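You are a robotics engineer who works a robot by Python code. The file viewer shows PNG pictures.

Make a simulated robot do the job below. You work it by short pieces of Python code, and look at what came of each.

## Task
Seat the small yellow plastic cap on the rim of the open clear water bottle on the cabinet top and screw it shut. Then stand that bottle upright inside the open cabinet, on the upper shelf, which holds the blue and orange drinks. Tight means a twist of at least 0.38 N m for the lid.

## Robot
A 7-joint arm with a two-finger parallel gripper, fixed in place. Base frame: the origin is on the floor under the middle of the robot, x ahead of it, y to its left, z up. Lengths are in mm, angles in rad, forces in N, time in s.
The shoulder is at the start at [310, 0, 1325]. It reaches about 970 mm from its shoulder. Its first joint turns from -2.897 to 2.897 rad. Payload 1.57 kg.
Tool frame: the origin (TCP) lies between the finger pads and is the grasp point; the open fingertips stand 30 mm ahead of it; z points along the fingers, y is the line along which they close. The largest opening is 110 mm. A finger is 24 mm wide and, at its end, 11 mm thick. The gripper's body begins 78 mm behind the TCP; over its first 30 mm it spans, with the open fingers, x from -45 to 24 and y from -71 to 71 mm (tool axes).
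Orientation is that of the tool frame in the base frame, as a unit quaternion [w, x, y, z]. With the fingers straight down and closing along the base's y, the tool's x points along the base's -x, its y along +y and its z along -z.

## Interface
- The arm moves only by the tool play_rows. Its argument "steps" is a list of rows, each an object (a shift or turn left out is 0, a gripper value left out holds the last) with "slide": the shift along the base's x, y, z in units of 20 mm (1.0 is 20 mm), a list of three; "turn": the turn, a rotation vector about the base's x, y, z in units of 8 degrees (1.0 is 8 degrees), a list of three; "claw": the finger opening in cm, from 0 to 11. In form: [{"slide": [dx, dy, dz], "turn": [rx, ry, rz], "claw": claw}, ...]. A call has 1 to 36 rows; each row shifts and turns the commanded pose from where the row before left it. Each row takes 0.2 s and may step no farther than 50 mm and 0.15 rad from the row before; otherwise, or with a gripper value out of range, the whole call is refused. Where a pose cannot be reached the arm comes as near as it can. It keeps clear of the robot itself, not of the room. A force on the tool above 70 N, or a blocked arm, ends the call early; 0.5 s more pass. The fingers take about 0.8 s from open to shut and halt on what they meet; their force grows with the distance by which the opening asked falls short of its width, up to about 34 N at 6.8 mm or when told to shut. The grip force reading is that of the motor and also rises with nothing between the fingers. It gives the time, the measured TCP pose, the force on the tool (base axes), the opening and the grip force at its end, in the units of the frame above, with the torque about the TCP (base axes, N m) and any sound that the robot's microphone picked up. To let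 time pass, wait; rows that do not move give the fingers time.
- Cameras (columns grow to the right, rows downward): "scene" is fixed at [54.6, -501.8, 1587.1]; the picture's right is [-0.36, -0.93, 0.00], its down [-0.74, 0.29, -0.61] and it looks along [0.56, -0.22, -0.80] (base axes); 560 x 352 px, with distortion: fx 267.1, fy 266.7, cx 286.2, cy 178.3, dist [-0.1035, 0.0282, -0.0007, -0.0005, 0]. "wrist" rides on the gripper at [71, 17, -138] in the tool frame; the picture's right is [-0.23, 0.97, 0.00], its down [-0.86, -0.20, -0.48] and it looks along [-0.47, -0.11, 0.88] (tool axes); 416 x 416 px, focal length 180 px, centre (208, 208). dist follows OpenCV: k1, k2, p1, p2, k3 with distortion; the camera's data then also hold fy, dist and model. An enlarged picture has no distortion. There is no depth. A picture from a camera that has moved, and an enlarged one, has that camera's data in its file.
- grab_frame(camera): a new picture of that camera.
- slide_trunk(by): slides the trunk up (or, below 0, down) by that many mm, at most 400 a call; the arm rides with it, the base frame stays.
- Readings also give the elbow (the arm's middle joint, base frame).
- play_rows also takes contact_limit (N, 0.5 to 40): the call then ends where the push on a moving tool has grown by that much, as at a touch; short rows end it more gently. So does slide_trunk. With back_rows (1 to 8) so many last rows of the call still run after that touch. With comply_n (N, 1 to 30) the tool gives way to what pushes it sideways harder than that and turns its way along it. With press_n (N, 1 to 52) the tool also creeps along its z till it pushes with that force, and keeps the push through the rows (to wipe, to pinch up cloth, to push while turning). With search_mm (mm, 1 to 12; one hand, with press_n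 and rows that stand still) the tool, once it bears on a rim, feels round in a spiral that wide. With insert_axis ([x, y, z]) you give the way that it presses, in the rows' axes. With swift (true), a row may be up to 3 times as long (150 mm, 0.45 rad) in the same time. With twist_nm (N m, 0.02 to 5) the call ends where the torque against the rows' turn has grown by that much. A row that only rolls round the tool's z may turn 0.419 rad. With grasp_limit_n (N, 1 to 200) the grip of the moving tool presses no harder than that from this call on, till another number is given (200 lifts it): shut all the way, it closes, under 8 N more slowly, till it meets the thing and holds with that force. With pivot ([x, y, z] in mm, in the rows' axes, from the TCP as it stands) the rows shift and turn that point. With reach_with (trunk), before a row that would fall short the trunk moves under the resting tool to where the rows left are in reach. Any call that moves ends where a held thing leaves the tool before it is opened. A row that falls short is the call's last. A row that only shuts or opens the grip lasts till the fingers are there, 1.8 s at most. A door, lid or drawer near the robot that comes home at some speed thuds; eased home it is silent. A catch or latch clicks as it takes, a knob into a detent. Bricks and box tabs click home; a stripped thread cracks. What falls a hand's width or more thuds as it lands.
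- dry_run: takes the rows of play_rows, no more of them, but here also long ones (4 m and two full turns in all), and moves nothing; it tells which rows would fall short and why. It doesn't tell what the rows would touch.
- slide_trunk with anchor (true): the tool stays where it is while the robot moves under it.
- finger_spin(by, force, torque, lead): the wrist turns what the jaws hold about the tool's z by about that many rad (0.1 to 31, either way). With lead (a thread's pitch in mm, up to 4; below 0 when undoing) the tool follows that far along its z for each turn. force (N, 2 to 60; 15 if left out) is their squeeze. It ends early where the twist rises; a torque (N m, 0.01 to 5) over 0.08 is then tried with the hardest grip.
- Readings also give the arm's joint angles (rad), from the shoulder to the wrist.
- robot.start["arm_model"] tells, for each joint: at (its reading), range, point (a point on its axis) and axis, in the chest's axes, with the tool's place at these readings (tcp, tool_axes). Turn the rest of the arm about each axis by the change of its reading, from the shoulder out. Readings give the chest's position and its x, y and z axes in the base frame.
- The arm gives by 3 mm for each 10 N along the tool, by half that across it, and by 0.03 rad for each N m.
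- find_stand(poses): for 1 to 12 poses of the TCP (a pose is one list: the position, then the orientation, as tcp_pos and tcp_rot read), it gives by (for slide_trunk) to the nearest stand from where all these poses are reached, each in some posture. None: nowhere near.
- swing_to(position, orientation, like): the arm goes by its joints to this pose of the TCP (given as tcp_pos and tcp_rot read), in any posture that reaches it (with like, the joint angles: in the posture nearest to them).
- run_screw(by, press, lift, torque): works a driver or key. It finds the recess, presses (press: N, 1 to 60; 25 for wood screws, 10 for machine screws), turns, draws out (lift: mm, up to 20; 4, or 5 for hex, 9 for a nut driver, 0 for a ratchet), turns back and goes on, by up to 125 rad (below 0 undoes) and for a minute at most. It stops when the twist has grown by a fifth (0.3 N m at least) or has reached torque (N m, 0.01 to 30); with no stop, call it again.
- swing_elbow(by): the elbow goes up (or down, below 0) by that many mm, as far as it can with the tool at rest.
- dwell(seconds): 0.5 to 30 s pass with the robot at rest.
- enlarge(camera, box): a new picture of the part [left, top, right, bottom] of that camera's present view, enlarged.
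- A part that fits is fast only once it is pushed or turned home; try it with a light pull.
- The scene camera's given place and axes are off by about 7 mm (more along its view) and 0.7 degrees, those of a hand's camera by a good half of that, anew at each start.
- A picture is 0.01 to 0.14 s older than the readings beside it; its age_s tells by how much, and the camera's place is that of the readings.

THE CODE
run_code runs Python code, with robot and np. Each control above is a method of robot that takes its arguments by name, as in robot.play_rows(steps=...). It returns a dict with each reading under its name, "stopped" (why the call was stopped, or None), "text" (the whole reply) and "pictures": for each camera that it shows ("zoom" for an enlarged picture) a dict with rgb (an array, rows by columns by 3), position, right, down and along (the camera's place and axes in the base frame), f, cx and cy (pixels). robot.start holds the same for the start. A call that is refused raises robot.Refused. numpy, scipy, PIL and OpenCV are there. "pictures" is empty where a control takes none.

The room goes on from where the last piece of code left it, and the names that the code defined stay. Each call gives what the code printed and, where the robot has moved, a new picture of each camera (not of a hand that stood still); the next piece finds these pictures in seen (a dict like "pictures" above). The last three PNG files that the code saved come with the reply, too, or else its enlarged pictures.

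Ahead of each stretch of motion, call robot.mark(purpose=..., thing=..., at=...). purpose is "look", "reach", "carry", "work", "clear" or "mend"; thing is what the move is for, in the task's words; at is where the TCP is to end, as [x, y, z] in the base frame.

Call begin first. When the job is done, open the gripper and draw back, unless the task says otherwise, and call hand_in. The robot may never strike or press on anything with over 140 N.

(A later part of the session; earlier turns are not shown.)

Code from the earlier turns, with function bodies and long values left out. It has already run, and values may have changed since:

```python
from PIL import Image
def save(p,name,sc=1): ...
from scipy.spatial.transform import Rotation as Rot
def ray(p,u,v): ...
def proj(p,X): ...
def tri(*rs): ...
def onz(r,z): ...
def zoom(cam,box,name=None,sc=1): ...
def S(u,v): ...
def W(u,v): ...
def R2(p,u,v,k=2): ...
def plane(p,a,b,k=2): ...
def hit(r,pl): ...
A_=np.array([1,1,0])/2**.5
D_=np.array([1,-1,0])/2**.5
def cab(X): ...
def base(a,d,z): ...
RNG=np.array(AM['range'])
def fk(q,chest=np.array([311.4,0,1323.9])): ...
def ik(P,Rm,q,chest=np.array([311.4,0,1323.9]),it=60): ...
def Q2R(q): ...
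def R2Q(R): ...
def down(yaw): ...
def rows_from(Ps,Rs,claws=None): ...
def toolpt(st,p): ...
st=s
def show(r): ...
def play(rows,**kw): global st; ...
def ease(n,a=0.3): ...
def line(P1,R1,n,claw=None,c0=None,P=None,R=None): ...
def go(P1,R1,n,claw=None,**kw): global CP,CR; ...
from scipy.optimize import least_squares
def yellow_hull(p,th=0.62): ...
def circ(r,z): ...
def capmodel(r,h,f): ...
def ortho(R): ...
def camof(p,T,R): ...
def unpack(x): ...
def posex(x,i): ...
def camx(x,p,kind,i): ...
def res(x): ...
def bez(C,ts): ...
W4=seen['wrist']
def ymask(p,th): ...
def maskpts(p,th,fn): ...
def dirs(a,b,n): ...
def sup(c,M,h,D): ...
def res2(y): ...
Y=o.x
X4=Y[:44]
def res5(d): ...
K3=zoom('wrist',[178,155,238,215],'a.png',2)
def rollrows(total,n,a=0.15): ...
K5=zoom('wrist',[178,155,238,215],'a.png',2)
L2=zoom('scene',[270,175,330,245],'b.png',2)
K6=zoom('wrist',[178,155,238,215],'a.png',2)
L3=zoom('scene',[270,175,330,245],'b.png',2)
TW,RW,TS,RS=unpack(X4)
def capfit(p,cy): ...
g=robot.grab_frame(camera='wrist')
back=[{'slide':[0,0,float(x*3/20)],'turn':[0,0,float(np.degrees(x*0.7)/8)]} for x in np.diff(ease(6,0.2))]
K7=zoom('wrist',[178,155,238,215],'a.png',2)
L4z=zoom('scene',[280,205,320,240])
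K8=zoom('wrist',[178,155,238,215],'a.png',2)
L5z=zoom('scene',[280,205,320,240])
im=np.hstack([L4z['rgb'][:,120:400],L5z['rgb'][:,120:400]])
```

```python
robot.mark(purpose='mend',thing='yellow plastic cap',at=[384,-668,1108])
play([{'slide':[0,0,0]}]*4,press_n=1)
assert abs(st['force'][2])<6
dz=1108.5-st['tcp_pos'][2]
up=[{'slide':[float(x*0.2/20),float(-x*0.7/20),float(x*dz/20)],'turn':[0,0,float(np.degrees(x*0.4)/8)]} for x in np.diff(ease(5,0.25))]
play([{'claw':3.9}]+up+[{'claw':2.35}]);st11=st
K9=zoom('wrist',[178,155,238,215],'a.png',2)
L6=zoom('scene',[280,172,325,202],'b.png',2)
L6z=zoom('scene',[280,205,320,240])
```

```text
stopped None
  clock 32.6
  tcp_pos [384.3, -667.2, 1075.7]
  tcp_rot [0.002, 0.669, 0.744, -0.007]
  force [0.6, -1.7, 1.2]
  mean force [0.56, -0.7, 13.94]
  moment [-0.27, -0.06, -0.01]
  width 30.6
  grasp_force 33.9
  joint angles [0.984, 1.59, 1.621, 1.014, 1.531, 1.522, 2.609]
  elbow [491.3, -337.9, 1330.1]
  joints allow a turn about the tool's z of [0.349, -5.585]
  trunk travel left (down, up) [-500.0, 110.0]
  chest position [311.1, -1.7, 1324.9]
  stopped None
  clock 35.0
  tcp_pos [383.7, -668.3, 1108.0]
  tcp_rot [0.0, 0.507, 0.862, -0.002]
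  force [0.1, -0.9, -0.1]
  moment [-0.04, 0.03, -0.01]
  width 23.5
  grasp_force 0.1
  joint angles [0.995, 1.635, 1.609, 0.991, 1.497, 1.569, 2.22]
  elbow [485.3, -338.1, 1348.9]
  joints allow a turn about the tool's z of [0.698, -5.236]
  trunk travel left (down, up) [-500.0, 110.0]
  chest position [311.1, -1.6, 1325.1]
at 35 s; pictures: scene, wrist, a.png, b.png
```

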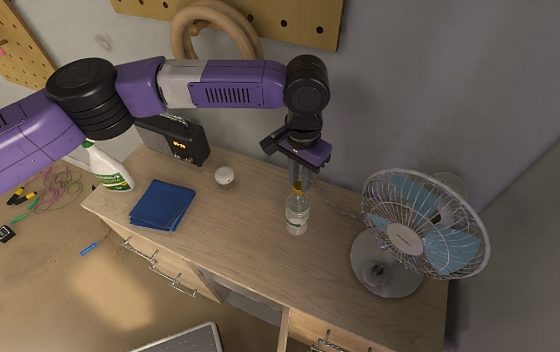

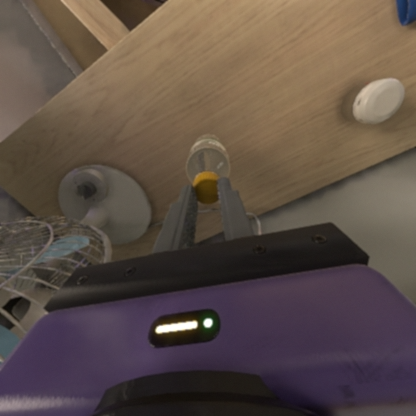

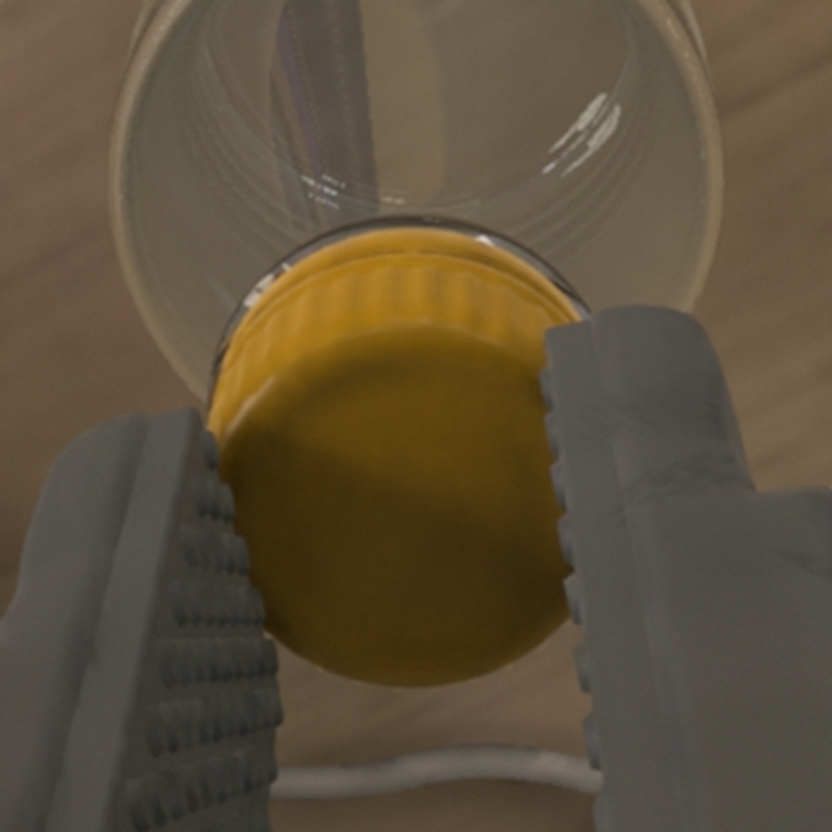

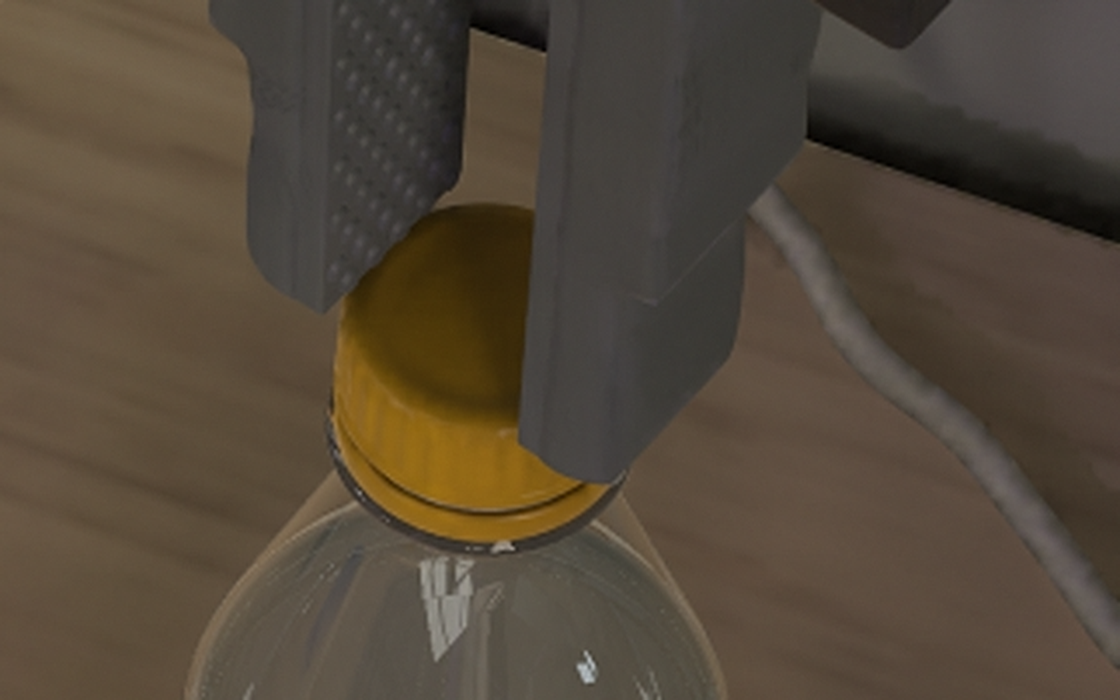

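```python
robot.mark(purpose='work',thing='yellow plastic cap',at=[384,-668,1105])
play([{'slide':[0,0,-1.6/20]}]*2)
play([{'slide':[0,0,0]}]*5,press_n=52);stp=st
if st['tcp_pos'][2]>1101.5 and 48<st['force'][2]<56 and st['width']<25.5:
    dz=(61-st['force'][2])*0.3
    play([{'slide':[0,0,-dz/40]}]*2+rollrows(0.24,8,0.15),twist_nm=0.5)
st12=st
K10=zoom('wrist',[178,155,238,215],'a.png',2)
L7=zoom('scene',[280,172,325,202],'b.png',2)
L7z=zoom('scene',[280,205,320,240])
im=np.hstack([L6z['rgb'][:,120:400],L7z['rgb'][:,120:400]]);Image.fromarray(im).resize((1400,875),Image.LANCZOS).save('c.png')
```

```text
stopped None
  clock 35.5
  tcp_pos [382.9, -667.1, 1107.3]
  tcp_rot [0.001, 0.507, 0.862, -0.002]
  force [0.1, 0.1, 3.5]
  moment [0.03, -0.08, 0.0]
  width 23.5
  grasp_force 0.1
  joint angles [0.995, 1.634, 1.609, 0.993, 1.497, 1.567, 2.22]
  elbow [485.3, -338.1, 1348.9]
  joints allow a turn about the tool's z of [0.698, -5.236]
  trunk travel left (down, up) [-500.0, 110.0]
  chest position [311.1, -1.5, 1325.2]
  stopped None
  clock 36.7
  tcp_pos [383.2, -667.3, 1106.4]
  tcp_rot [0.003, 0.507, 0.862, -0.005]
  force [3.1, 3.2, 52.7]
  mean force [0.96, 1.76, 30.58]
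  moment [0.22, -0.17, 0.0]
  width 23.5
  grasp_force 0.1
  joint angles [0.998, 1.628, 1.611, 0.986, 1.504, 1.56, 2.222]
  elbow [483.8, -340.8, 1347.7]
  joints allow a turn about the tool's z of [0.698, -5.236]
  trunk travel left (down, up) [-500.0, 110.0]
  chest position [309.8, 0.9, 1326.5]
  stopped stopped in row 7: the torque grew by the amount asked; the commanded pose is now the measured one
  clock 39.6
  tcp_pos [385.6, -670.6, 1107.2]
  tcp_rot [0.002, 0.553, 0.833, -0.005]
  force [-0.2, -0.3, 4.9]
  moment [0.05, -0.02, 0.01]
  width 23.5
  grasp_force 0.2
  joint angles [1.0, 1.634, 1.609, 0.979, 1.501, 1.564, 2.337]
  elbow [483.8, -340.8, 1347.7]
  joints allow a turn about the tool's z of [0.524, -5.411]
  trunk travel left (down, up) [-501.0, 109.0]
  chest position [310.9, -1.7, 1323.7]
  stopped in row 7 the torque grew by the amount asked; the commanded pose is now the measured one
at 40 s; pictures: scene, wrist, a.png, b.png, c.png
```

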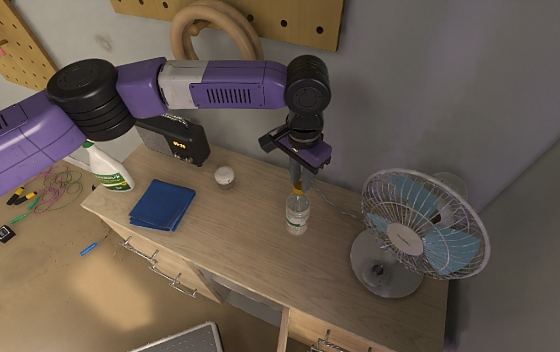

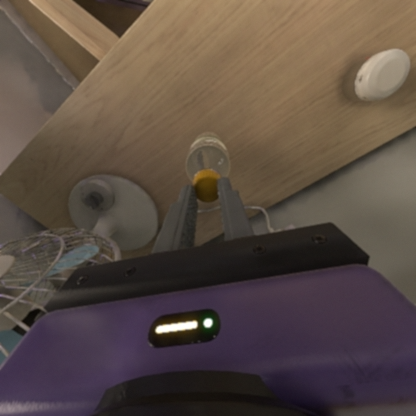

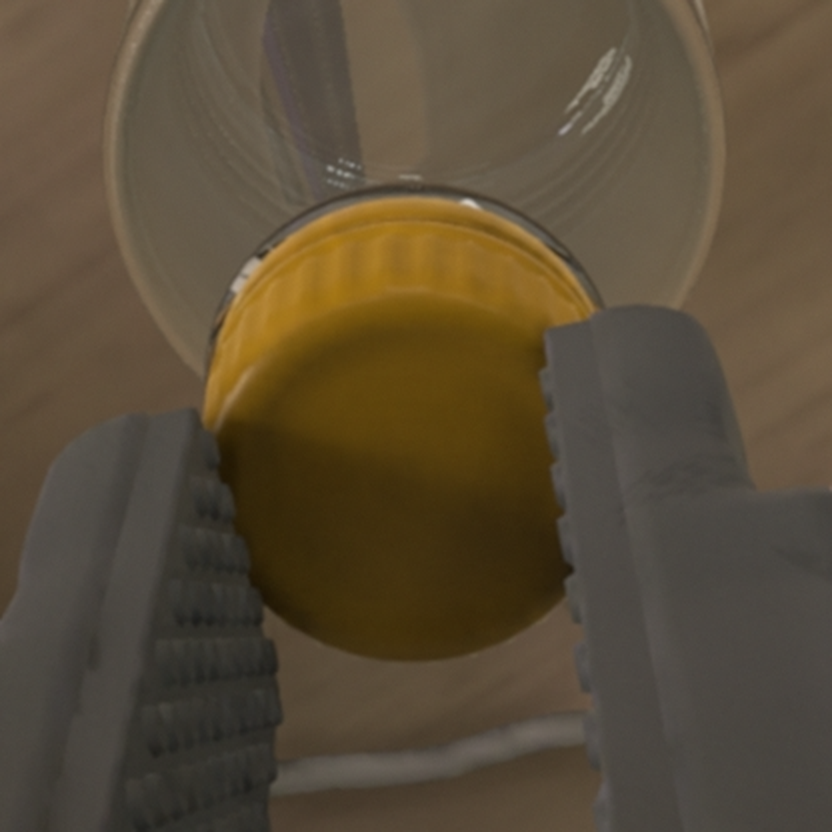

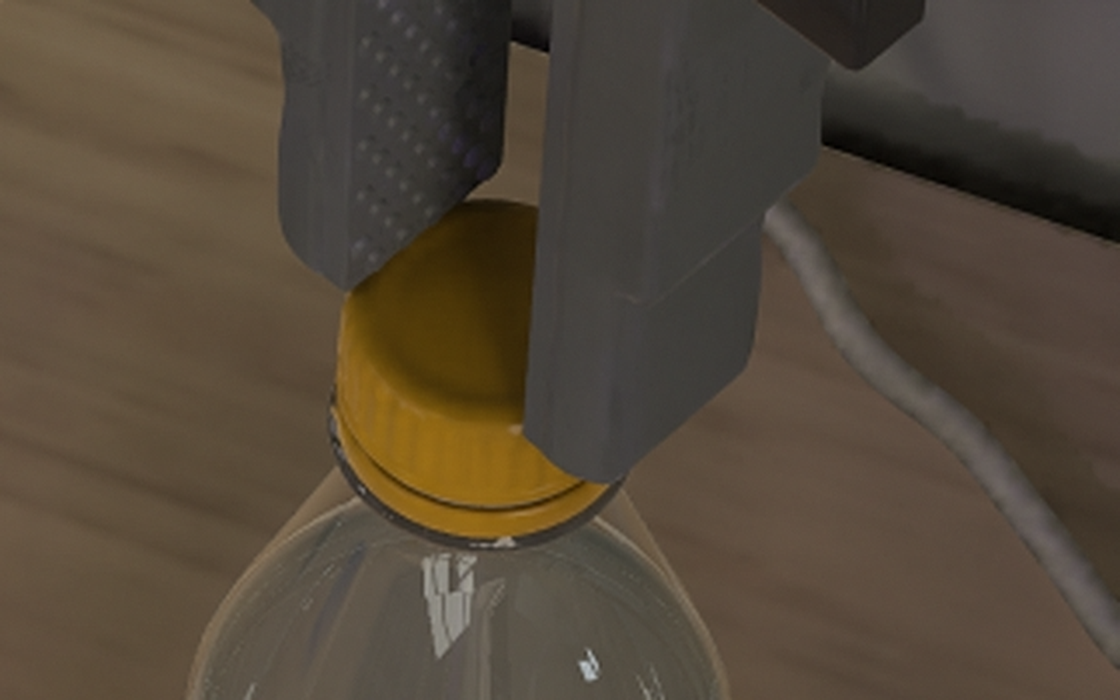

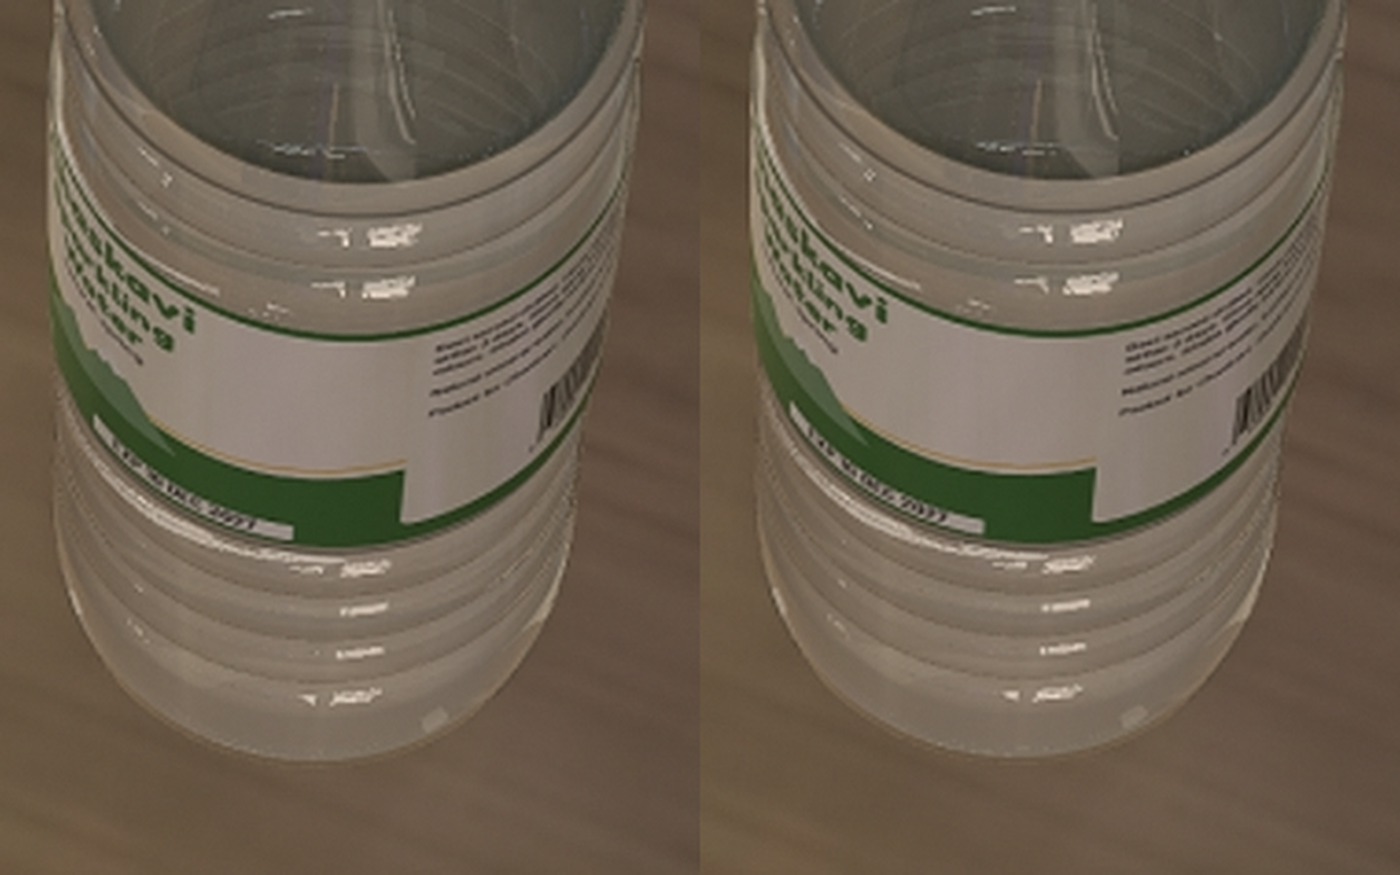

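```python
from scipy.ndimage import map_coordinates,gaussian_filter1d
def fitw(p,cy,ytop):
    h=maskpts(p,.58,lambda u,v:(((u-410)/215)**2+((v-cy)/240)**2<1.03))
    c=camof(p,TW,RW)
    M=np.vstack([capmodel(*X4[16:19])*[1,1,-1],circ(Y[50],17.5)])
    f=lambda cp:np.r_[sup(c,M+cp,h,np.vstack([dirs(55,125,8),dirs(200,315,10)])),(cp[2]-ytop)/.5]
    return least_squares(f,[0,0,ytop]).x
c9=fitw(K9,457,32);c10=fitw(K10,428,31);print(c9,c10)
th=np.radians(np.linspace(-45,70,460))
def strip(p,cp):
    c=camof(p,TW,RW);out=[]
    for z in np.linspace(4,10,12):
        uv=proj(c,np.c_[15.4*np.cos(th),15.4*np.sin(th),np.full(len(th),z)]+cp)
        out.append(map_coordinates(p['rgb'][...,0].astype(float),[uv[:,1],uv[:,0]],order=1))
    a=np.mean(out,0);return a-gaussian_filter1d(a,25)
a,b=strip(K9,c9),strip(K10,c10)
ns=np.arange(20,80);amp=[abs((a*np.hanning(len(a)))@np.exp(1j*n*th)) for n in ns];n=ns[np.argmax(amp)]
ph=lambda a:np.angle((a*np.hanning(len(a)))@np.exp(1j*n*th))
print('ribs',n,'cap shift in hand (rad)',((ph(b)-ph(a)+np.pi)%(2*np.pi)-np.pi)/n,'period',2*np.pi/n)
print('hand turn',Rot.from_matrix(Q2R(st12['tcp_rot'])@Q2R(st11['tcp_rot']).T).as_rotvec())
W12=seen['wrist'];save(W12,'a.png',2.5)
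```

```text
[-0.686 -0.02  33.317] [ 2.028  0.542 32.229]
ribs 31 cap shift in hand (rad) 0.010845046869226164 period 0.2026833970057931
hand turn [-0.007 -0.001 -0.109]
at 40 s; pictures: a.png
```

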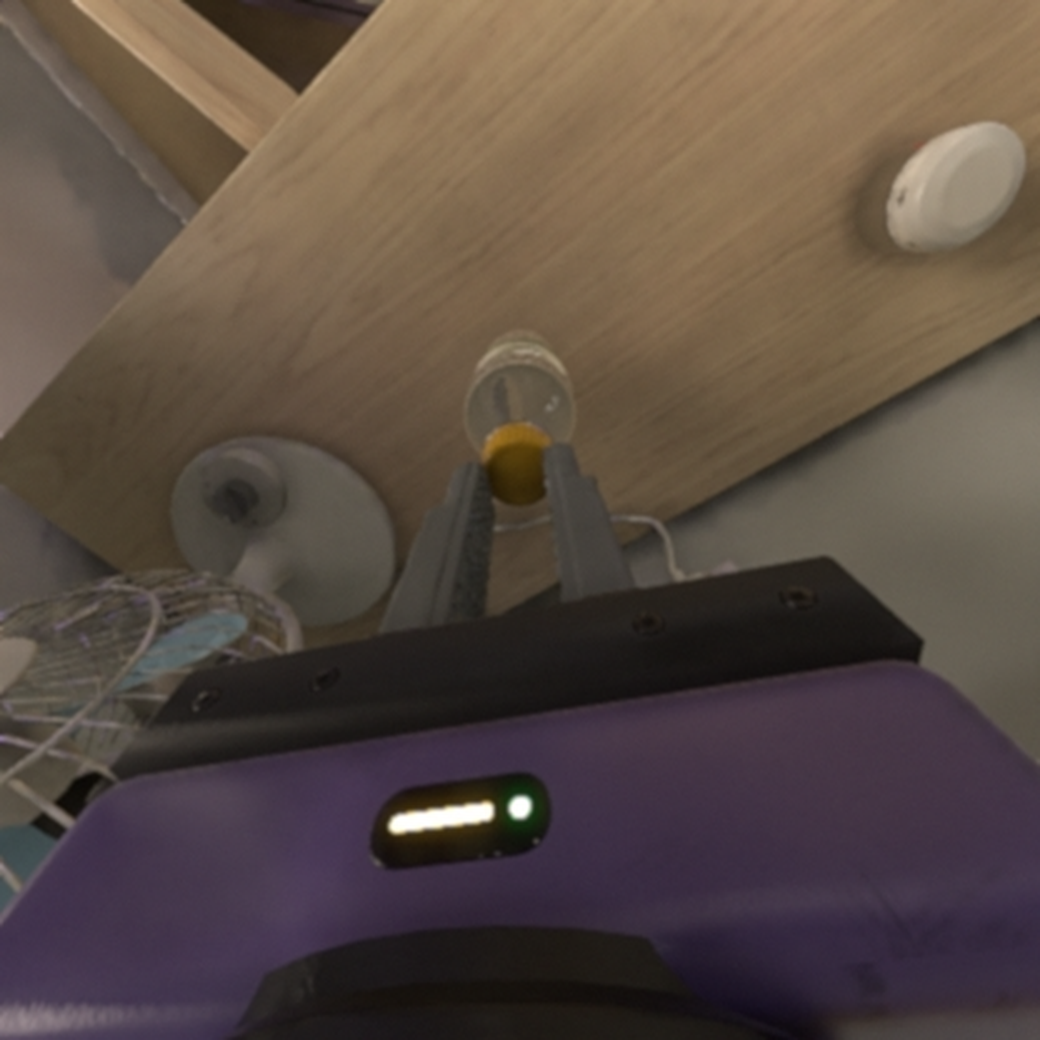

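```python
def side(phi,beta,camtop):
    R=down(phi-180 if camtop else phi)
    ax=np.array([np.sin(np.radians(phi)),-np.cos(np.radians(phi)),0])
    return Rot.from_rotvec(ax*np.radians(90-beta)).as_matrix()@R
print(side(-45,20,True),side(-45,20,False))
BOT=np.array([384.3,-667.6,860])
qn=np.array(st12['joint angles']);Pn=np.array(st12['tcp_pos'])
def sim(q,Ps,Rs,cz=None,every=4):
    for i,(P,R) in enumerate(zip(Ps,Rs)):
        ch=np.array([311.4,0,1324 if cz is None else cz[i]])
        q,e=ik(P,R,q,ch);pts=fk(q,ch)[2]
        if i%every==0 or i==len(Ps)-1: print(i,q.round(2),'%.3f'%e,'elbow',cab(pts[3]).round(),'wrist',cab(pts[5]).round(),pts[5][:2].round())
    return q
for camtop in(False,True):
  for phi in(-45,-65):
    print('---',camtop,phi)
    ts=np.linspace(0,1,17);y1=phi+180 if camtop else phi
    ax=np.array([np.sin(np.radians(phi)),-np.cos(np.radians(phi)),0])
    Rs=[Rot.from_rotvec(ax*np.radians(65*t)).as_matrix()@down(-67.2+(y1+67.2)*t) for t in ts]
    q=sim(qn,[Pn+(BOT+[0,0,112]-Pn)*t for t in ts],Rs,every=8)
    Ps=np.vstack([bez([BOT+[0,0,140],base(-70,460,1000)],ts),bez([base(-70,460,1000),base(-70,460,600)],ts),bez([base(-70,460,600),base(-70,650,570)],ts)])
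    q=sim(q,Ps,[Rs[-1]]*len(Ps),np.r_[[1324]*17,np.linspace(1324,1200,17),[1200]*17],every=17)
W4c=camx(X4,W4,'w',3)
print('column foot',onz(ray(W4c,108,188),185),onz(ray(W4c,22,156),185))
print(robot.dry_run(steps=[{'slide':[0,0,1]}]).keys())
save(W4,'a.png',2.5)
```

```text
[[ 0.242 -0.707  0.664]
 [-0.242 -0.707 -0.664]
 [ 0.94   0.    -0.342]] [[-0.242  0.707  0.664]
 [ 0.242  0.707 -0.664]
 [-0.94   0.    -0.342]]
--- False -45
0 [1.01 1.63 1.61 0.95 1.5  1.57 2.35] 0.000 elbow [  96.  582. 1347.] wrist [-202.  747. 1350.] [ 386. -671.]
8 [0.94 1.64 1.87 1.48 2.06 1.35 1.57] 0.000 elbow [ 125.  591. 1339.] wrist [-201.  615. 1245.] [ 293. -577.]
16 [1.09 1.47 2.16 1.52 2.7  1.56 0.91] 0.000 elbow [  77.  571. 1266.] wrist [-200.  524. 1075.] [ 229. -512.]
0 [1.07 1.52 2.13 1.57 2.67 1.58 0.93] 0.000 elbow [  82.  575. 1285.] wrist [-200.  524. 1103.] [ 229. -512.]
17 [ 1.52  1.68  2.45  2.3   2.1   2.01 -0.06] 0.000 elbow [ -55.  487. 1336.] wrist [ -70.  240. 1103.] [ 120. -219.]
34 [1.51 1.01 2.57 1.51 2.59 1.85 0.15] 0.000 elbow [  0. 435. 972.] wrist [-70. 240. 703.] [ 120. -219.]
50 [1.2  1.02 2.57 1.2  2.86 1.47 0.43] 0.018 elbow [ 77. 493. 973.] wrist [-73. 429. 674.] [ 252. -356.]
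--- False -65
0 [1.01 1.63 1.61 0.95 1.5  1.57 2.35] 0.000 elbow [  96.  582. 1347.] wrist [-202.  747. 1350.] [ 386. -671.]
8 [0.81 1.6  1.82 1.6  2.13 1.2  1.71] 0.000 elbow [ 173.  600. 1328.] wrist [-156.  623. 1245.] [ 330. -551.]
16 [1.03 1.64 2.4  1.71 2.86 1.27 0.79] 0.001 elbow [ 101.  584. 1325.] wrist [-125.  537. 1075.] [ 291. -468.]
0 [1.02 1.7  2.37 1.76 2.83 1.27 0.81] 0.000 elbow [ 106.  585. 1348.] wrist [-125.  537. 1103.] [ 291. -468.]
17 [1.49 1.68 2.57 2.47 2.5  2.01 0.05] 0.085 elbow [ -44.  497. 1335.] wrist [  -1.  246. 1109.] [ 173. -175.]
34 [1.42 1.03 2.57 1.67 2.86 1.84 0.24] 0.215 elbow [ 19. 459. 979.] wrist [-47. 234. 731.] [ 133. -199.]
50 [1.19 1.12 2.57 1.38 2.86 1.37 0.3 ] 0.419 elbow [  72.  515. 1007.] wrist [-81. 422. 717.] [ 241. -355.]
--- True -45
0 [1.01 1.63 1.61 0.95 1.5  1.57 2.35] 0.000 elbow [  96.  582. 1347.] wrist [-202.  747. 1350.] [ 386. -671.]
8 [0.93 1.58 1.81 1.48 2.11 1.4  0.03] 0.000 elbow [ 130.  592. 1321.] wrist [-201.  615. 1245.] [ 293. -577.]
16 [ 1.01  1.34  2.    1.52  2.86  1.62 -2.07] 0.000 elbow [ 103.  570. 1222.] wrist [-200.  524. 1075.] [ 229. -512.]
0 [ 1.    1.38  1.97  1.57  2.83  1.65 -2.05] 0.000 elbow [ 107.  576. 1239.] wrist [-200.  524. 1103.] [ 229. -512.]
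17 [ 1.44  1.61  2.38  2.3   2.17  2.01 -3.  ] 0.181 elbow [ -35.  506. 1312.] wrist [ -68.  239. 1103.] [ 120. -217.]
34 [ 1.51  1.01  2.56  1.51  2.59  1.86 -2.98] 0.000 elbow [  2. 436. 971.] wrist [-70. 240. 703.] [ 120. -219.]
50 [ 1.2   1.02  2.57  1.2   2.86  1.47 -2.71] 0.018 elbow [ 77. 493. 973.] wrist [-74. 429. 674.] [ 252. -356.]
--- True -65
0 [1.01 1.63 1.61 0.95 1.5  1.57 2.35] 0.000 elbow [  96.  582. 1347.] wrist [-202.  747. 1350.] [ 386. -671.]
8 [0.8  1.53 1.75 1.6  2.18 1.26 0.18] 0.000 elbow [ 178.  600. 1305.] wrist [-156.  623. 1245.] [ 330. -551.]
16 [ 1.03  1.64  2.39  1.71  2.86  1.27 -2.35] 0.001 elbow [ 101.  584. 1325.] wrist [-125.  537. 1075.] [ 291. -468.]
0 [ 1.02  1.7   2.37  1.76  2.83  1.27 -2.33] 0.000 elbow [ 107.  585. 1348.] wrist [-125.  537. 1103.] [ 291. -468.]
17 [ 1.45  1.65  2.57  2.47  2.54  2.01 -3.  ] 0.099 elbow [ -32.  509. 1324.] wrist [   4.  251. 1104.] [ 180. -175.]
34 [ 1.42  1.03  2.57  1.67  2.86  1.84 -2.9 ] 0.215 elbow [ 19. 459. 979.] wrist [-47. 234. 731.] [ 133. -199.]
50 [ 1.19  1.12  2.57  1.38  2.86  1.37 -2.84] 0.419 elbow [  72.  515. 1007.] wrist [-81. 422. 717.] [ 241. -355.]
column foot [-210.244 -241.197  185.   ] [-217.938  255.189  185.   ]
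dict_keys(['stopped', 'text', 'every row is in reach', 'pictures'])
at 40 s; pictures: scene, wrist, a.png
```

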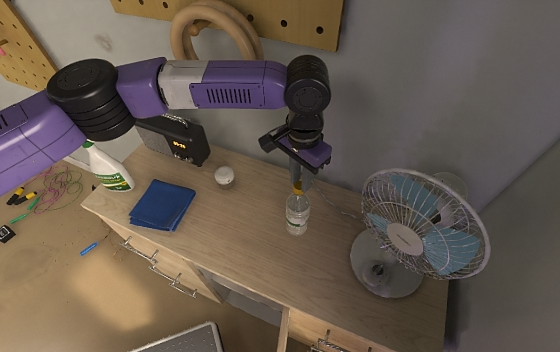

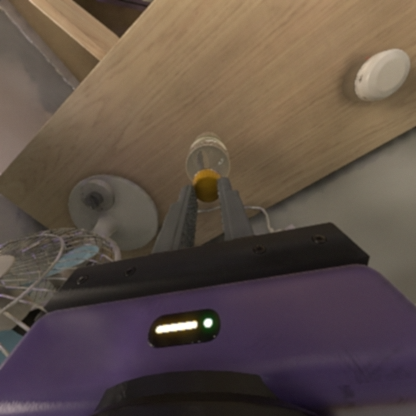

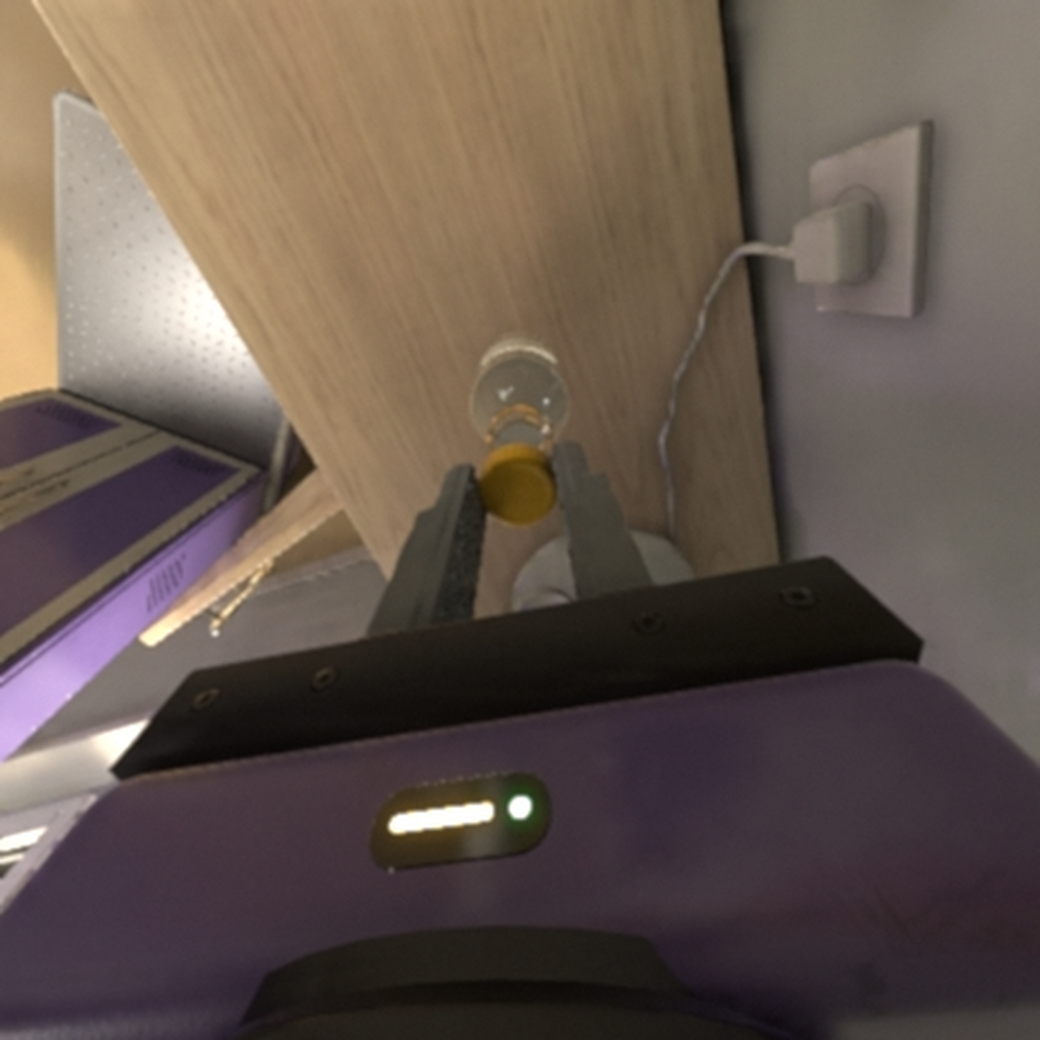

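```python
def boxd(p,lo,hi):
    return np.linalg.norm(np.maximum(0,np.maximum(np.array(lo)-p,p-np.array(hi))),axis=-1)
def envd(P):
    c=np.c_[P@A_,P@D_,P[:,2]]
    ds=[boxd(c,[-700,520,828],[560,950,861]),boxd(c,[108,503,90],[560,950,830]),boxd(c,[-700,503,90],[-255,950,830]),boxd(c,[-256,570,435],[110,950,457])]
    a0=np.array([-248,529.]);u=np.array([-94.,-352]);u/=np.linalg.norm(u);nrm=np.array([-u[1],u[0]])
    dd=np.c_[(c[:,:2]-a0)@u,(c[:,:2]-a0)@nrm,c[:,2]];ds.append(boxd(dd,[0,-20,90],[385,0,835]))
    return np.min(ds,0)
def clear(q,ch):
    pts=fk(q,ch)[2];t=np.linspace(0,1,15)[:,None]
    return min(envd(pts[1]+(pts[3]-pts[1])*t).min()-55,envd(pts[3:4]).min()-75,envd(pts[3]+(pts[5]-pts[3])*t).min()-50,envd(pts[5:6]).min()-60)
def selfmotion(P,R,q,ch):
    q,e=ik(P,R,q,ch,150)
    if e>1e-3: return []
    out=[q]
    for sg in(1,-1):
        qq=q.copy();prev=None
        for k in range(60):
            p,_,pts,axs=fk(qq,ch);J=np.vstack([np.cross(axs,p-pts).T/300,axs.T]);nv=np.linalg.svd(J)[2][-1]
            nv=nv*np.sign(nv[2]*sg if prev is None else nv@prev);prev=nv
            q2=qq+0.15*nv
            if (q2<RNG[:,0]).any() or (q2>RNG[:,1]).any():break
            qq,e=ik(P,R,q2,ch,8);out=out+[qq] if sg>0 else [qq]+out
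    return out
import time;t0=time.time()
for beta in(25,35):
 for phi in(-25,-35,-45):
  for cz in(1324,1260,1200):
    ch=np.array([311.4,0,cz]);o=selfmotion(base(-70,640,570),side(phi,beta,False),[1.2,.8,2.3,1.,2.6,1.4,.4],ch)
    if o: print('cur',beta,phi,cz,len(o),o[0].round(2),round(clear(o[0],ch)),o[-1].round(2),round(clear(o[-1],ch)))
for cz in (1260,1150,1000):
  ch=np.array([311.4,0,cz]);o=selfmotion(base(-70,640,570),side(-45,20,True),[1.2,.6,1.3,1.,.8,-1.2,.4],ch)
  for q in o[::6]: print('flip',cz,q.round(2),round(clear(q,ch)),cab(fk(q,ch)[2][3]).round())
print(time.time()-t0)
```

```text
cur 25 -25 1200 5 [1.24 0.85 2.18 0.94 2.84 1.6  0.59] 24 [1.41 0.99 2.5  0.94 2.44 1.49 0.4 ] 24
cur 25 -35 1260 3 [1.36 0.76 2.31 0.69 2.85 1.35 0.53] 54 [1.44 0.81 2.49 0.69 2.65 1.32 0.45] 54
cur 25 -35 1200 3 [1.2  0.93 2.39 1.1  2.84 1.55 0.51] 11 [1.31 1.01 2.54 1.1  2.65 1.5  0.4 ] 14
cur 25 -45 1260 1 [1.31 0.84 2.56 0.87 2.86 1.33 0.42] 40 [1.31 0.84 2.56 0.87 2.86 1.33 0.42] 40
cur 35 -25 1260 6 [1.27 0.78 2.1  0.75 2.81 1.34 0.66] 27 [1.46 0.93 2.54 0.75 2.31 1.21 0.45] 26
cur 35 -25 1200 6 [1.1  0.91 2.18 1.12 2.79 1.54 0.64] -3 [1.35 1.12 2.56 1.12 2.34 1.36 0.37] 0
cur 35 -35 1260 3 [1.2  0.86 2.34 0.93 2.82 1.3  0.58] 19 [1.3  0.93 2.5  0.93 2.63 1.26 0.47] 19
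cur 35 -35 1200 3 [1.09 1.   2.37 1.24 2.8  1.46 0.58] -9 [1.21 1.09 2.51 1.24 2.63 1.4  0.45] -7
cur 35 -45 1324 2 [1.39 0.7  2.44 0.52 2.82 0.98 0.53] 48 [1.43 0.72 2.53 0.52 2.72 0.97 0.49] 48
cur 35 -45 1260 1 [1.2  0.94 2.54 1.05 2.84 1.24 0.49] 11 [1.2  0.94 2.54 1.05 2.84 1.24 0.49] 11
cur 35 -45 1200 1 [1.12 1.09 2.54 1.34 2.82 1.38 0.49] -13 [1.12 1.09 2.54 1.34 2.82 1.38 0.49] -13
flip 1260 [ 2.5   0.44 -1.69  0.73  2.86 -0.61  0.65] 138 [ 56. 233. 914.]
flip 1260 [ 2.44  0.28 -1.17  0.73  2.21 -0.71  0.89] 138 [ 96. 244. 899.]
flip 1260 [ 2.09  0.19 -0.48  0.73  1.81 -0.84  0.97] 131 [122. 265. 893.]
flip 1260 [ 1.61  0.18  0.24  0.73  1.56 -0.94  0.99] 121 [136. 284. 892.]
flip 1260 [ 1.19  0.24  0.96  0.73  1.27 -1.06  0.97] 107 [147. 312. 896.]
flip 1260 [ 1.03  0.42  1.64  0.73  0.79 -1.23  0.85] 81 [145. 360. 912.]
flip 1260 [ 1.19  0.65  2.18  0.73  0.19 -1.36  0.61] 64 [108. 403. 943.]
flip 1150 [-0.76  0.03  2.56  1.37  1.28 -0.97  1.52] 123 [201. 240. 768.]
flip 1150 [-0.09  0.08  1.97  1.37  1.22 -1.03  1.5 ] 116 [210. 257. 769.]
flip 1150 [ 0.44  0.42  1.93  1.37  0.85 -1.37  1.29] 62 [235. 366. 797.]
flip 1150 [ 0.78  0.78  2.21  1.37  0.35 -1.63  0.91] -29 [190. 473. 865.]
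flip 1150 [ 1.14  1.06  2.54  1.37 -0.2  -1.67  0.46] -15 [ 89. 510. 938.]
flip 1000 [-0.68  0.1   2.5   1.86  1.03 -1.18  1.98] 118 [224. 243. 618.]
flip 1000 [-0.01  0.24  1.99  1.86  0.93 -1.34  1.86] 96 [250. 298. 627.]
flip 1000 [ 0.43  0.68  2.    1.86  0.61 -1.71  1.49] -16 [266. 444. 694.]
flip 1000 [ 0.74  1.08  2.21  1.86  0.14 -1.91  0.99] -75 [205. 547. 802.]
flip 1000 [ 1.07  1.4   2.5   1.86 -0.34 -1.86  0.47] -50 [ 94. 569. 907.]
0.2996103763580322
at 40 s; pictures: none, as the robot has not moved
```

```python
def ikb(P,R,q,ch,m=0.0):
    def f(q):
        p,Rq,_,_=fk(q,ch);return np.r_[(P-p)/300,Rot.from_matrix(R@Rq.T).as_rotvec()]
    def jac(q):
        p,_,pts,axs=fk(q,ch);return -np.vstack([np.cross(axs,p-pts).T/300,axs.T])
    lo,hi=RNG[:,0]+m,RNG[:,1]-m
    o=least_squares(f,np.clip(q,lo+1e-3,hi-1e-3),jac,bounds=(lo,hi),max_nfev=40);return o.x,np.linalg.norm(o.fun)
HP=np.array([[x,y,z] for x in(-24,24) for y in(-71,71) for z in(-78,-130)]+[[-45,0,-78],[95,0,-125],[95,40,-125],[95,40,-160],[95,0,-160]]+[[0,y,z] for y in(-60,60) for z in(30,-30)],float)
for beta in(20,28):
  for a in(-190,-130,-70,-10,40):
    for d in(625,700):
        best=[]
        for phi in(-20,-28,-36,-45,-52):
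            R=side(phi,beta,False);P=base(a,d,575);hc=envd(P+HP@R.T).min()
            for cz in(1300,1270,1240,1210):
                ch=np.array([311.4,0,cz]);q,e=ikb(P,R,[1.2,.8,2.3,1.,2.6,1.4,.4],ch,0.02)
                if e<1e-3: best.append((round(min(clear(q,ch),hc)),round(clear(q,ch)),round(hc),phi,cz))
        print(beta,a,d,sorted(best)[::-1][:3])
```

```text
20 -190 625 []
20 -190 700 []
20 -130 625 []
20 -130 700 []
20 -70 625 []
20 -70 700 []
20 -10 625 [(54, 92, 54, -36, 1300)]
20 -10 700 []
20 40 625 []
20 40 700 []
28 -190 625 []
28 -190 700 []
28 -130 625 []
28 -130 700 []
28 -70 625 []
28 -70 700 []
28 -10 625 []
28 -10 700 []
28 40 625 [(3, 24, 3, -28, 1270), (-6, -6, 3, -28, 1210)]
28 40 700 [(-39, -39, 3, -28, 1210)]
at 40 s; pictures: none, as the robot has not moved
```

```python
def ikb(P,R,q,ch,m=0.02,it=80):
    lo,hi=RNG[:,0]+m,RNG[:,1]-m;q=np.clip(np.array(q,float),lo,hi)
    for _ in range(it):
        p,Rq,pts,axs=fk(q,ch);e=np.r_[(P-p)/300,Rot.from_matrix(R@Rq.T).as_rotvec()]
        if np.linalg.norm(e)<1e-4:break
        J=np.vstack([np.cross(axs,p-pts).T/300,axs.T]);free=np.ones(7)
        for k in range(3):
            Jf=J*free;dq=Jf.T@np.linalg.solve(Jf@Jf.T+1e-4*np.eye(6),e)
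            bad=((q>=hi-1e-9)&(dq>0))|((q<=lo+1e-9)&(dq<0))
            if not bad.any():break
            free[bad]=0
        q=np.clip(q+dq*min(1,.2/np.abs(dq).max()),lo,hi)
    return q,np.linalg.norm(e)
for beta in(20,28):
  for a in(-190,-130,-70,-10,40):
    for d in(625,700):
        best=[]
        for phi in(-20,-28,-36,-45,-52):
            R=side(phi,beta,False);P=base(a,d,575);hc=envd(P+HP@R.T).min()
            for cz in(1300,1270,1240,1210):
                ch=np.array([311.4,0,cz]);q,e=ikb(P,R,[1.2,.8,2.3,1.,2.6,1.4,.4],ch,0.02,25)
                if e<1e-3: best.append((round(min(clear(q,ch),hc)),round(clear(q,ch)),round(hc),phi,cz))
        print(beta,a,d,sorted(best)[::-1][:3])
```

```text
20 -190 625 [(2, 57, 2, -52, 1240), (2, 57, 2, -52, 1210), (0, 30, 0, -45, 1210)]
20 -190 700 [(2, 37, 2, -52, 1210)]
20 -130 625 [(58, 88, 58, -52, 1270), (49, 73, 49, -45, 1240), (46, 46, 49, -45, 1210)]
20 -130 700 [(34, 34, 34, -36, 1210), (18, 18, 54, -45, 1210)]
20 -70 625 [(90, 90, 90, -36, 1270), (72, 73, 72, -28, 1240), (58, 58, 90, -36, 1240)]
20 -70 700 [(53, 53, 74, -45, 1270), (32, 32, 74, -36, 1240), (19, 19, 73, -28, 1210)]
20 -10 625 [(54, 92, 54, -36, 1300), (54, 59, 54, -36, 1270), (52, 88, 52, -20, 1270)]
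20 -10 700 [(33, 33, 52, -20, 1240), (30, 30, 54, -36, 1270), (14, 14, 52, -28, 1240)]
20 40 625 [(2, 78, 2, -28, 1300), (2, 56, 2, -20, 1270), (2, 49, 2, -28, 1270)]
20 40 700 [(2, 20, 2, -28, 1270), (2, 3, 2, -20, 1240), (-3, -3, 2, -28, 1240)]
28 -190 625 [(2, 51, 2, -52, 1270), (2, 51, 2, -52, 1240), (2, 38, 2, -52, 1210)]
28 -190 700 [(2, 32, 2, -52, 1240), (2, 4, 2, -52, 1210), (0, 7, 0, -45, 1210)]
28 -130 625 [(58, 79, 58, -52, 1300), (53, 53, 58, -52, 1270), (48, 65, 48, -45, 1270)]
28 -130 700 [(32, 32, 35, -36, 1240), (19, 19, 62, -52, 1270), (8, 8, 54, -45, 1240)]
28 -70 625 [(78, 78, 90, -36, 1300), (63, 63, 104, -45, 1300), (62, 62, 73, -28, 1270)]
28 -70 700 [(19, 19, 95, -36, 1270), (6, 6, 80, -28, 1240), (-3, -3, 95, -36, 1240)]
28 -10 625 [(53, 59, 53, -28, 1300), (52, 71, 52, -20, 1300), (52, 52, 55, -36, 1300)]
28 -10 700 [(19, 19, 55, -36, 1300), (19, 19, 52, -20, 1270), (1, 1, 53, -28, 1270)]
28 40 625 [(3, 43, 3, -28, 1300), (3, 24, 3, -28, 1270), (3, 8, 3, -28, 1240)]
28 40 700 [(3, 7, 3, -28, 1300), (-10, -10, 2, -20, 1270), (-13, -13, 3, -28, 1270)]
at 40 s; pictures: none, as the robot has not moved
```

```python
PHI=-43;BETA=20;HG=115
def azv(phi): return np.array([np.cos(np.radians(phi)),np.sin(np.radians(phi)),0])
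G=BOT+[0,0,HG];u=azv(PHI);n=18;ts=ease(n,0.25)
Pn=np.array([385.6,-670.2,1107.0]);Rn=Q2R(st12['tcp_rot'])
Ps=bez([Pn,Pn+[0,0,50]-15*u,G-130*u+[0,0,45],G],ts)
Rg=side(PHI,BETA,False);ax=np.array([u[1],-u[0],0])
sm=lambda t:np.clip(t,0,1)**2*(3-2*np.clip(t,0,1))
rv=Rot.from_matrix(down(PHI)@Rn.T).as_rotvec()
tt=np.linspace(0,1,n+1);pe=np.r_[0,ease(n-3,0.3),1,1]
Rs=[Rot.from_rotvec(ax*np.radians(90-BETA)*pe[i]).as_matrix()@Rot.from_rotvec(rv*sm((tt[i]-.06)/.45)).as_matrix()@Rn for i in range(n+1)]
cl=[2.35,2.35]+[10]*(n-1)
def botd(P,B=BOT):
    h=P[:,2]-B[2];r=np.linalg.norm(P[:,:2]-B[:2],axis=1);rb=np.interp(h,[0,155,175,192,216],[32,32,27,17,16])
    return np.where(h>216,np.hypot(np.maximum(r-16,0),h-216),r-rb)
def handpts(w):
    f=[[x,sg*(w/2+y),z] for x in(-12,0,12) for sg in(-1,1) for y in(0,11) for z in np.linspace(-78,30,10)]
    b=[[x,y,z] for x in(-45,-24,0,24) for y in np.linspace(-71,71,15) for z in(-78,-110)]+[[x,y,-120] for x in(50,75,100) for y in(0,20,40)]
    return np.array(f+b,float)
rows=rows_from(Ps,Rs,cl)
for i in range(1,n+1):
    w=np.interp(i,[0,2,6],[23.5,23.5,100]);print(i,Ps[i].round(),round(botd(Ps[i]+handpts(w)@Rs[i].T).min()),round(np.radians(8)*np.linalg.norm(rows[i-1]['turn']),3))
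more=rows_from([G,G+[0,0,30],base(-120,455,1000),base(-70,450,700),base(-70,630,640)],[Rg,Rg,side(-43,20,False),side(-40,20,False),side(-36,20,False)])
print(robot.dry_run(steps=rows+more)['text'])
```

```text
1 [ 385. -670. 1109.] 3 0.0
2 [ 382. -667. 1115.] 9 0.023
3 [ 374. -660. 1118.] 12 0.068
4 [ 366. -651. 1112.] 13 0.102
5 [ 358. -644. 1103.] 21 0.123
6 [ 351. -638. 1092.] 34 0.128
7 [ 346. -633. 1079.] 38 0.124
8 [ 342. -629. 1066.] 38 0.115
9 [ 340. -627. 1052.] 32 0.106
10 [ 340. -627. 1037.] 29 0.104
11 [ 342. -629. 1023.] 24 0.104
12 [ 347. -633. 1010.] 21 0.104
13 [ 354. -639.  999.] 19 0.098
14 [ 362. -647.  990.] 18 0.08
15 [ 370. -655.  983.] 18 0.052
16 [ 378. -661.  978.] 18 0.018
17 [ 383. -666.  976.] 18 0.0
18 [ 384. -668.  975.] 18 0.0
every row is in reach
at 40 s; pictures: scene, wrist
```

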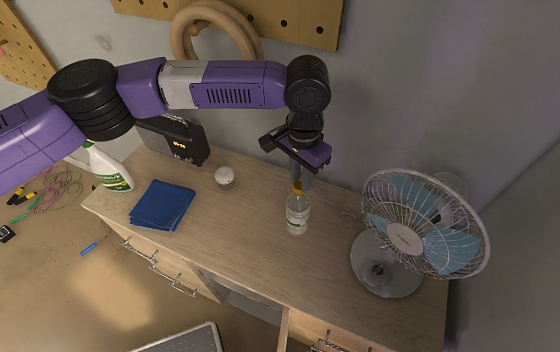

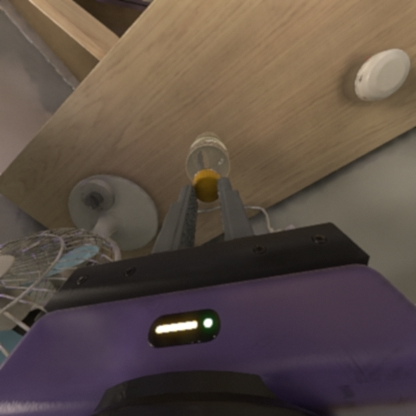

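```python
n=19;ts=ease(n,0.2)
Ps=bez([Pn,Pn+[0,0,45],Pn+[0,0,50]-60*u,G-125*u+[0,0,45],G],ts)
tt=np.linspace(0,1,n+1);pe=np.r_[0,0,ease(n-4,0.3),1,1]
Rs=[Rot.from_rotvec(ax*np.radians(90-BETA)*pe[i]).as_matrix()@Rot.from_rotvec(rv*sm((tt[i]-.08)/.45)).as_matrix()@Rn for i in range(n+1)]
cl=[2.35,2.35]+[10]*(n-1);rows=rows_from(Ps,Rs,cl)
cls=[botd(Ps[i]+handpts(np.interp(i,[0,4,8],[23.5,23.5,100]))@Rs[i].T).min() for i in range(1,n+1)];print(np.round(cls),Ps[:4]-Pn)
assert min(cls[2:])>12
robot.mark(purpose='reach',thing='water bottle',at=[float(x) for x in G])
play(rows);CP=G.copy();CR=Rs[-1];st13=st
M1=zoom('scene',[230,160,370,290],'a.png',2)
```

```text
[ 4. 13. 23. 26. 23. 23. 32. 43. 45. 41. 33. 28. 23. 20. 18. 18. 18. 18.
 18.] [[ 0.     0.     0.   ]
 [-0.081  0.076  3.098]
 [-1.332  1.244 11.683]
 [-6.816  6.38  21.996]]
  stopped None
  clock 43.7
  tcp_pos [382.5, -666.7, 973.3]
  tcp_rot [0.534, 0.303, 0.761, -0.21]
  force [-0.3, 0.4, -0.8]
  moment [0.01, -0.02, 0.02]
  width 100.1
  grasp_force 0.1
  joint angles [1.187, 1.517, 2.29, 1.475, 2.639, 1.593, 0.785]
  elbow [426.1, -362.9, 1279.5]
  joints allow a turn about the tool's z of [2.269, -3.84]
  trunk travel left (down, up) [-501.0, 109.0]
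  chest position [310.4, -1.0, 1324.4]
at 44 s; pictures: scene, wrist, a.png
```

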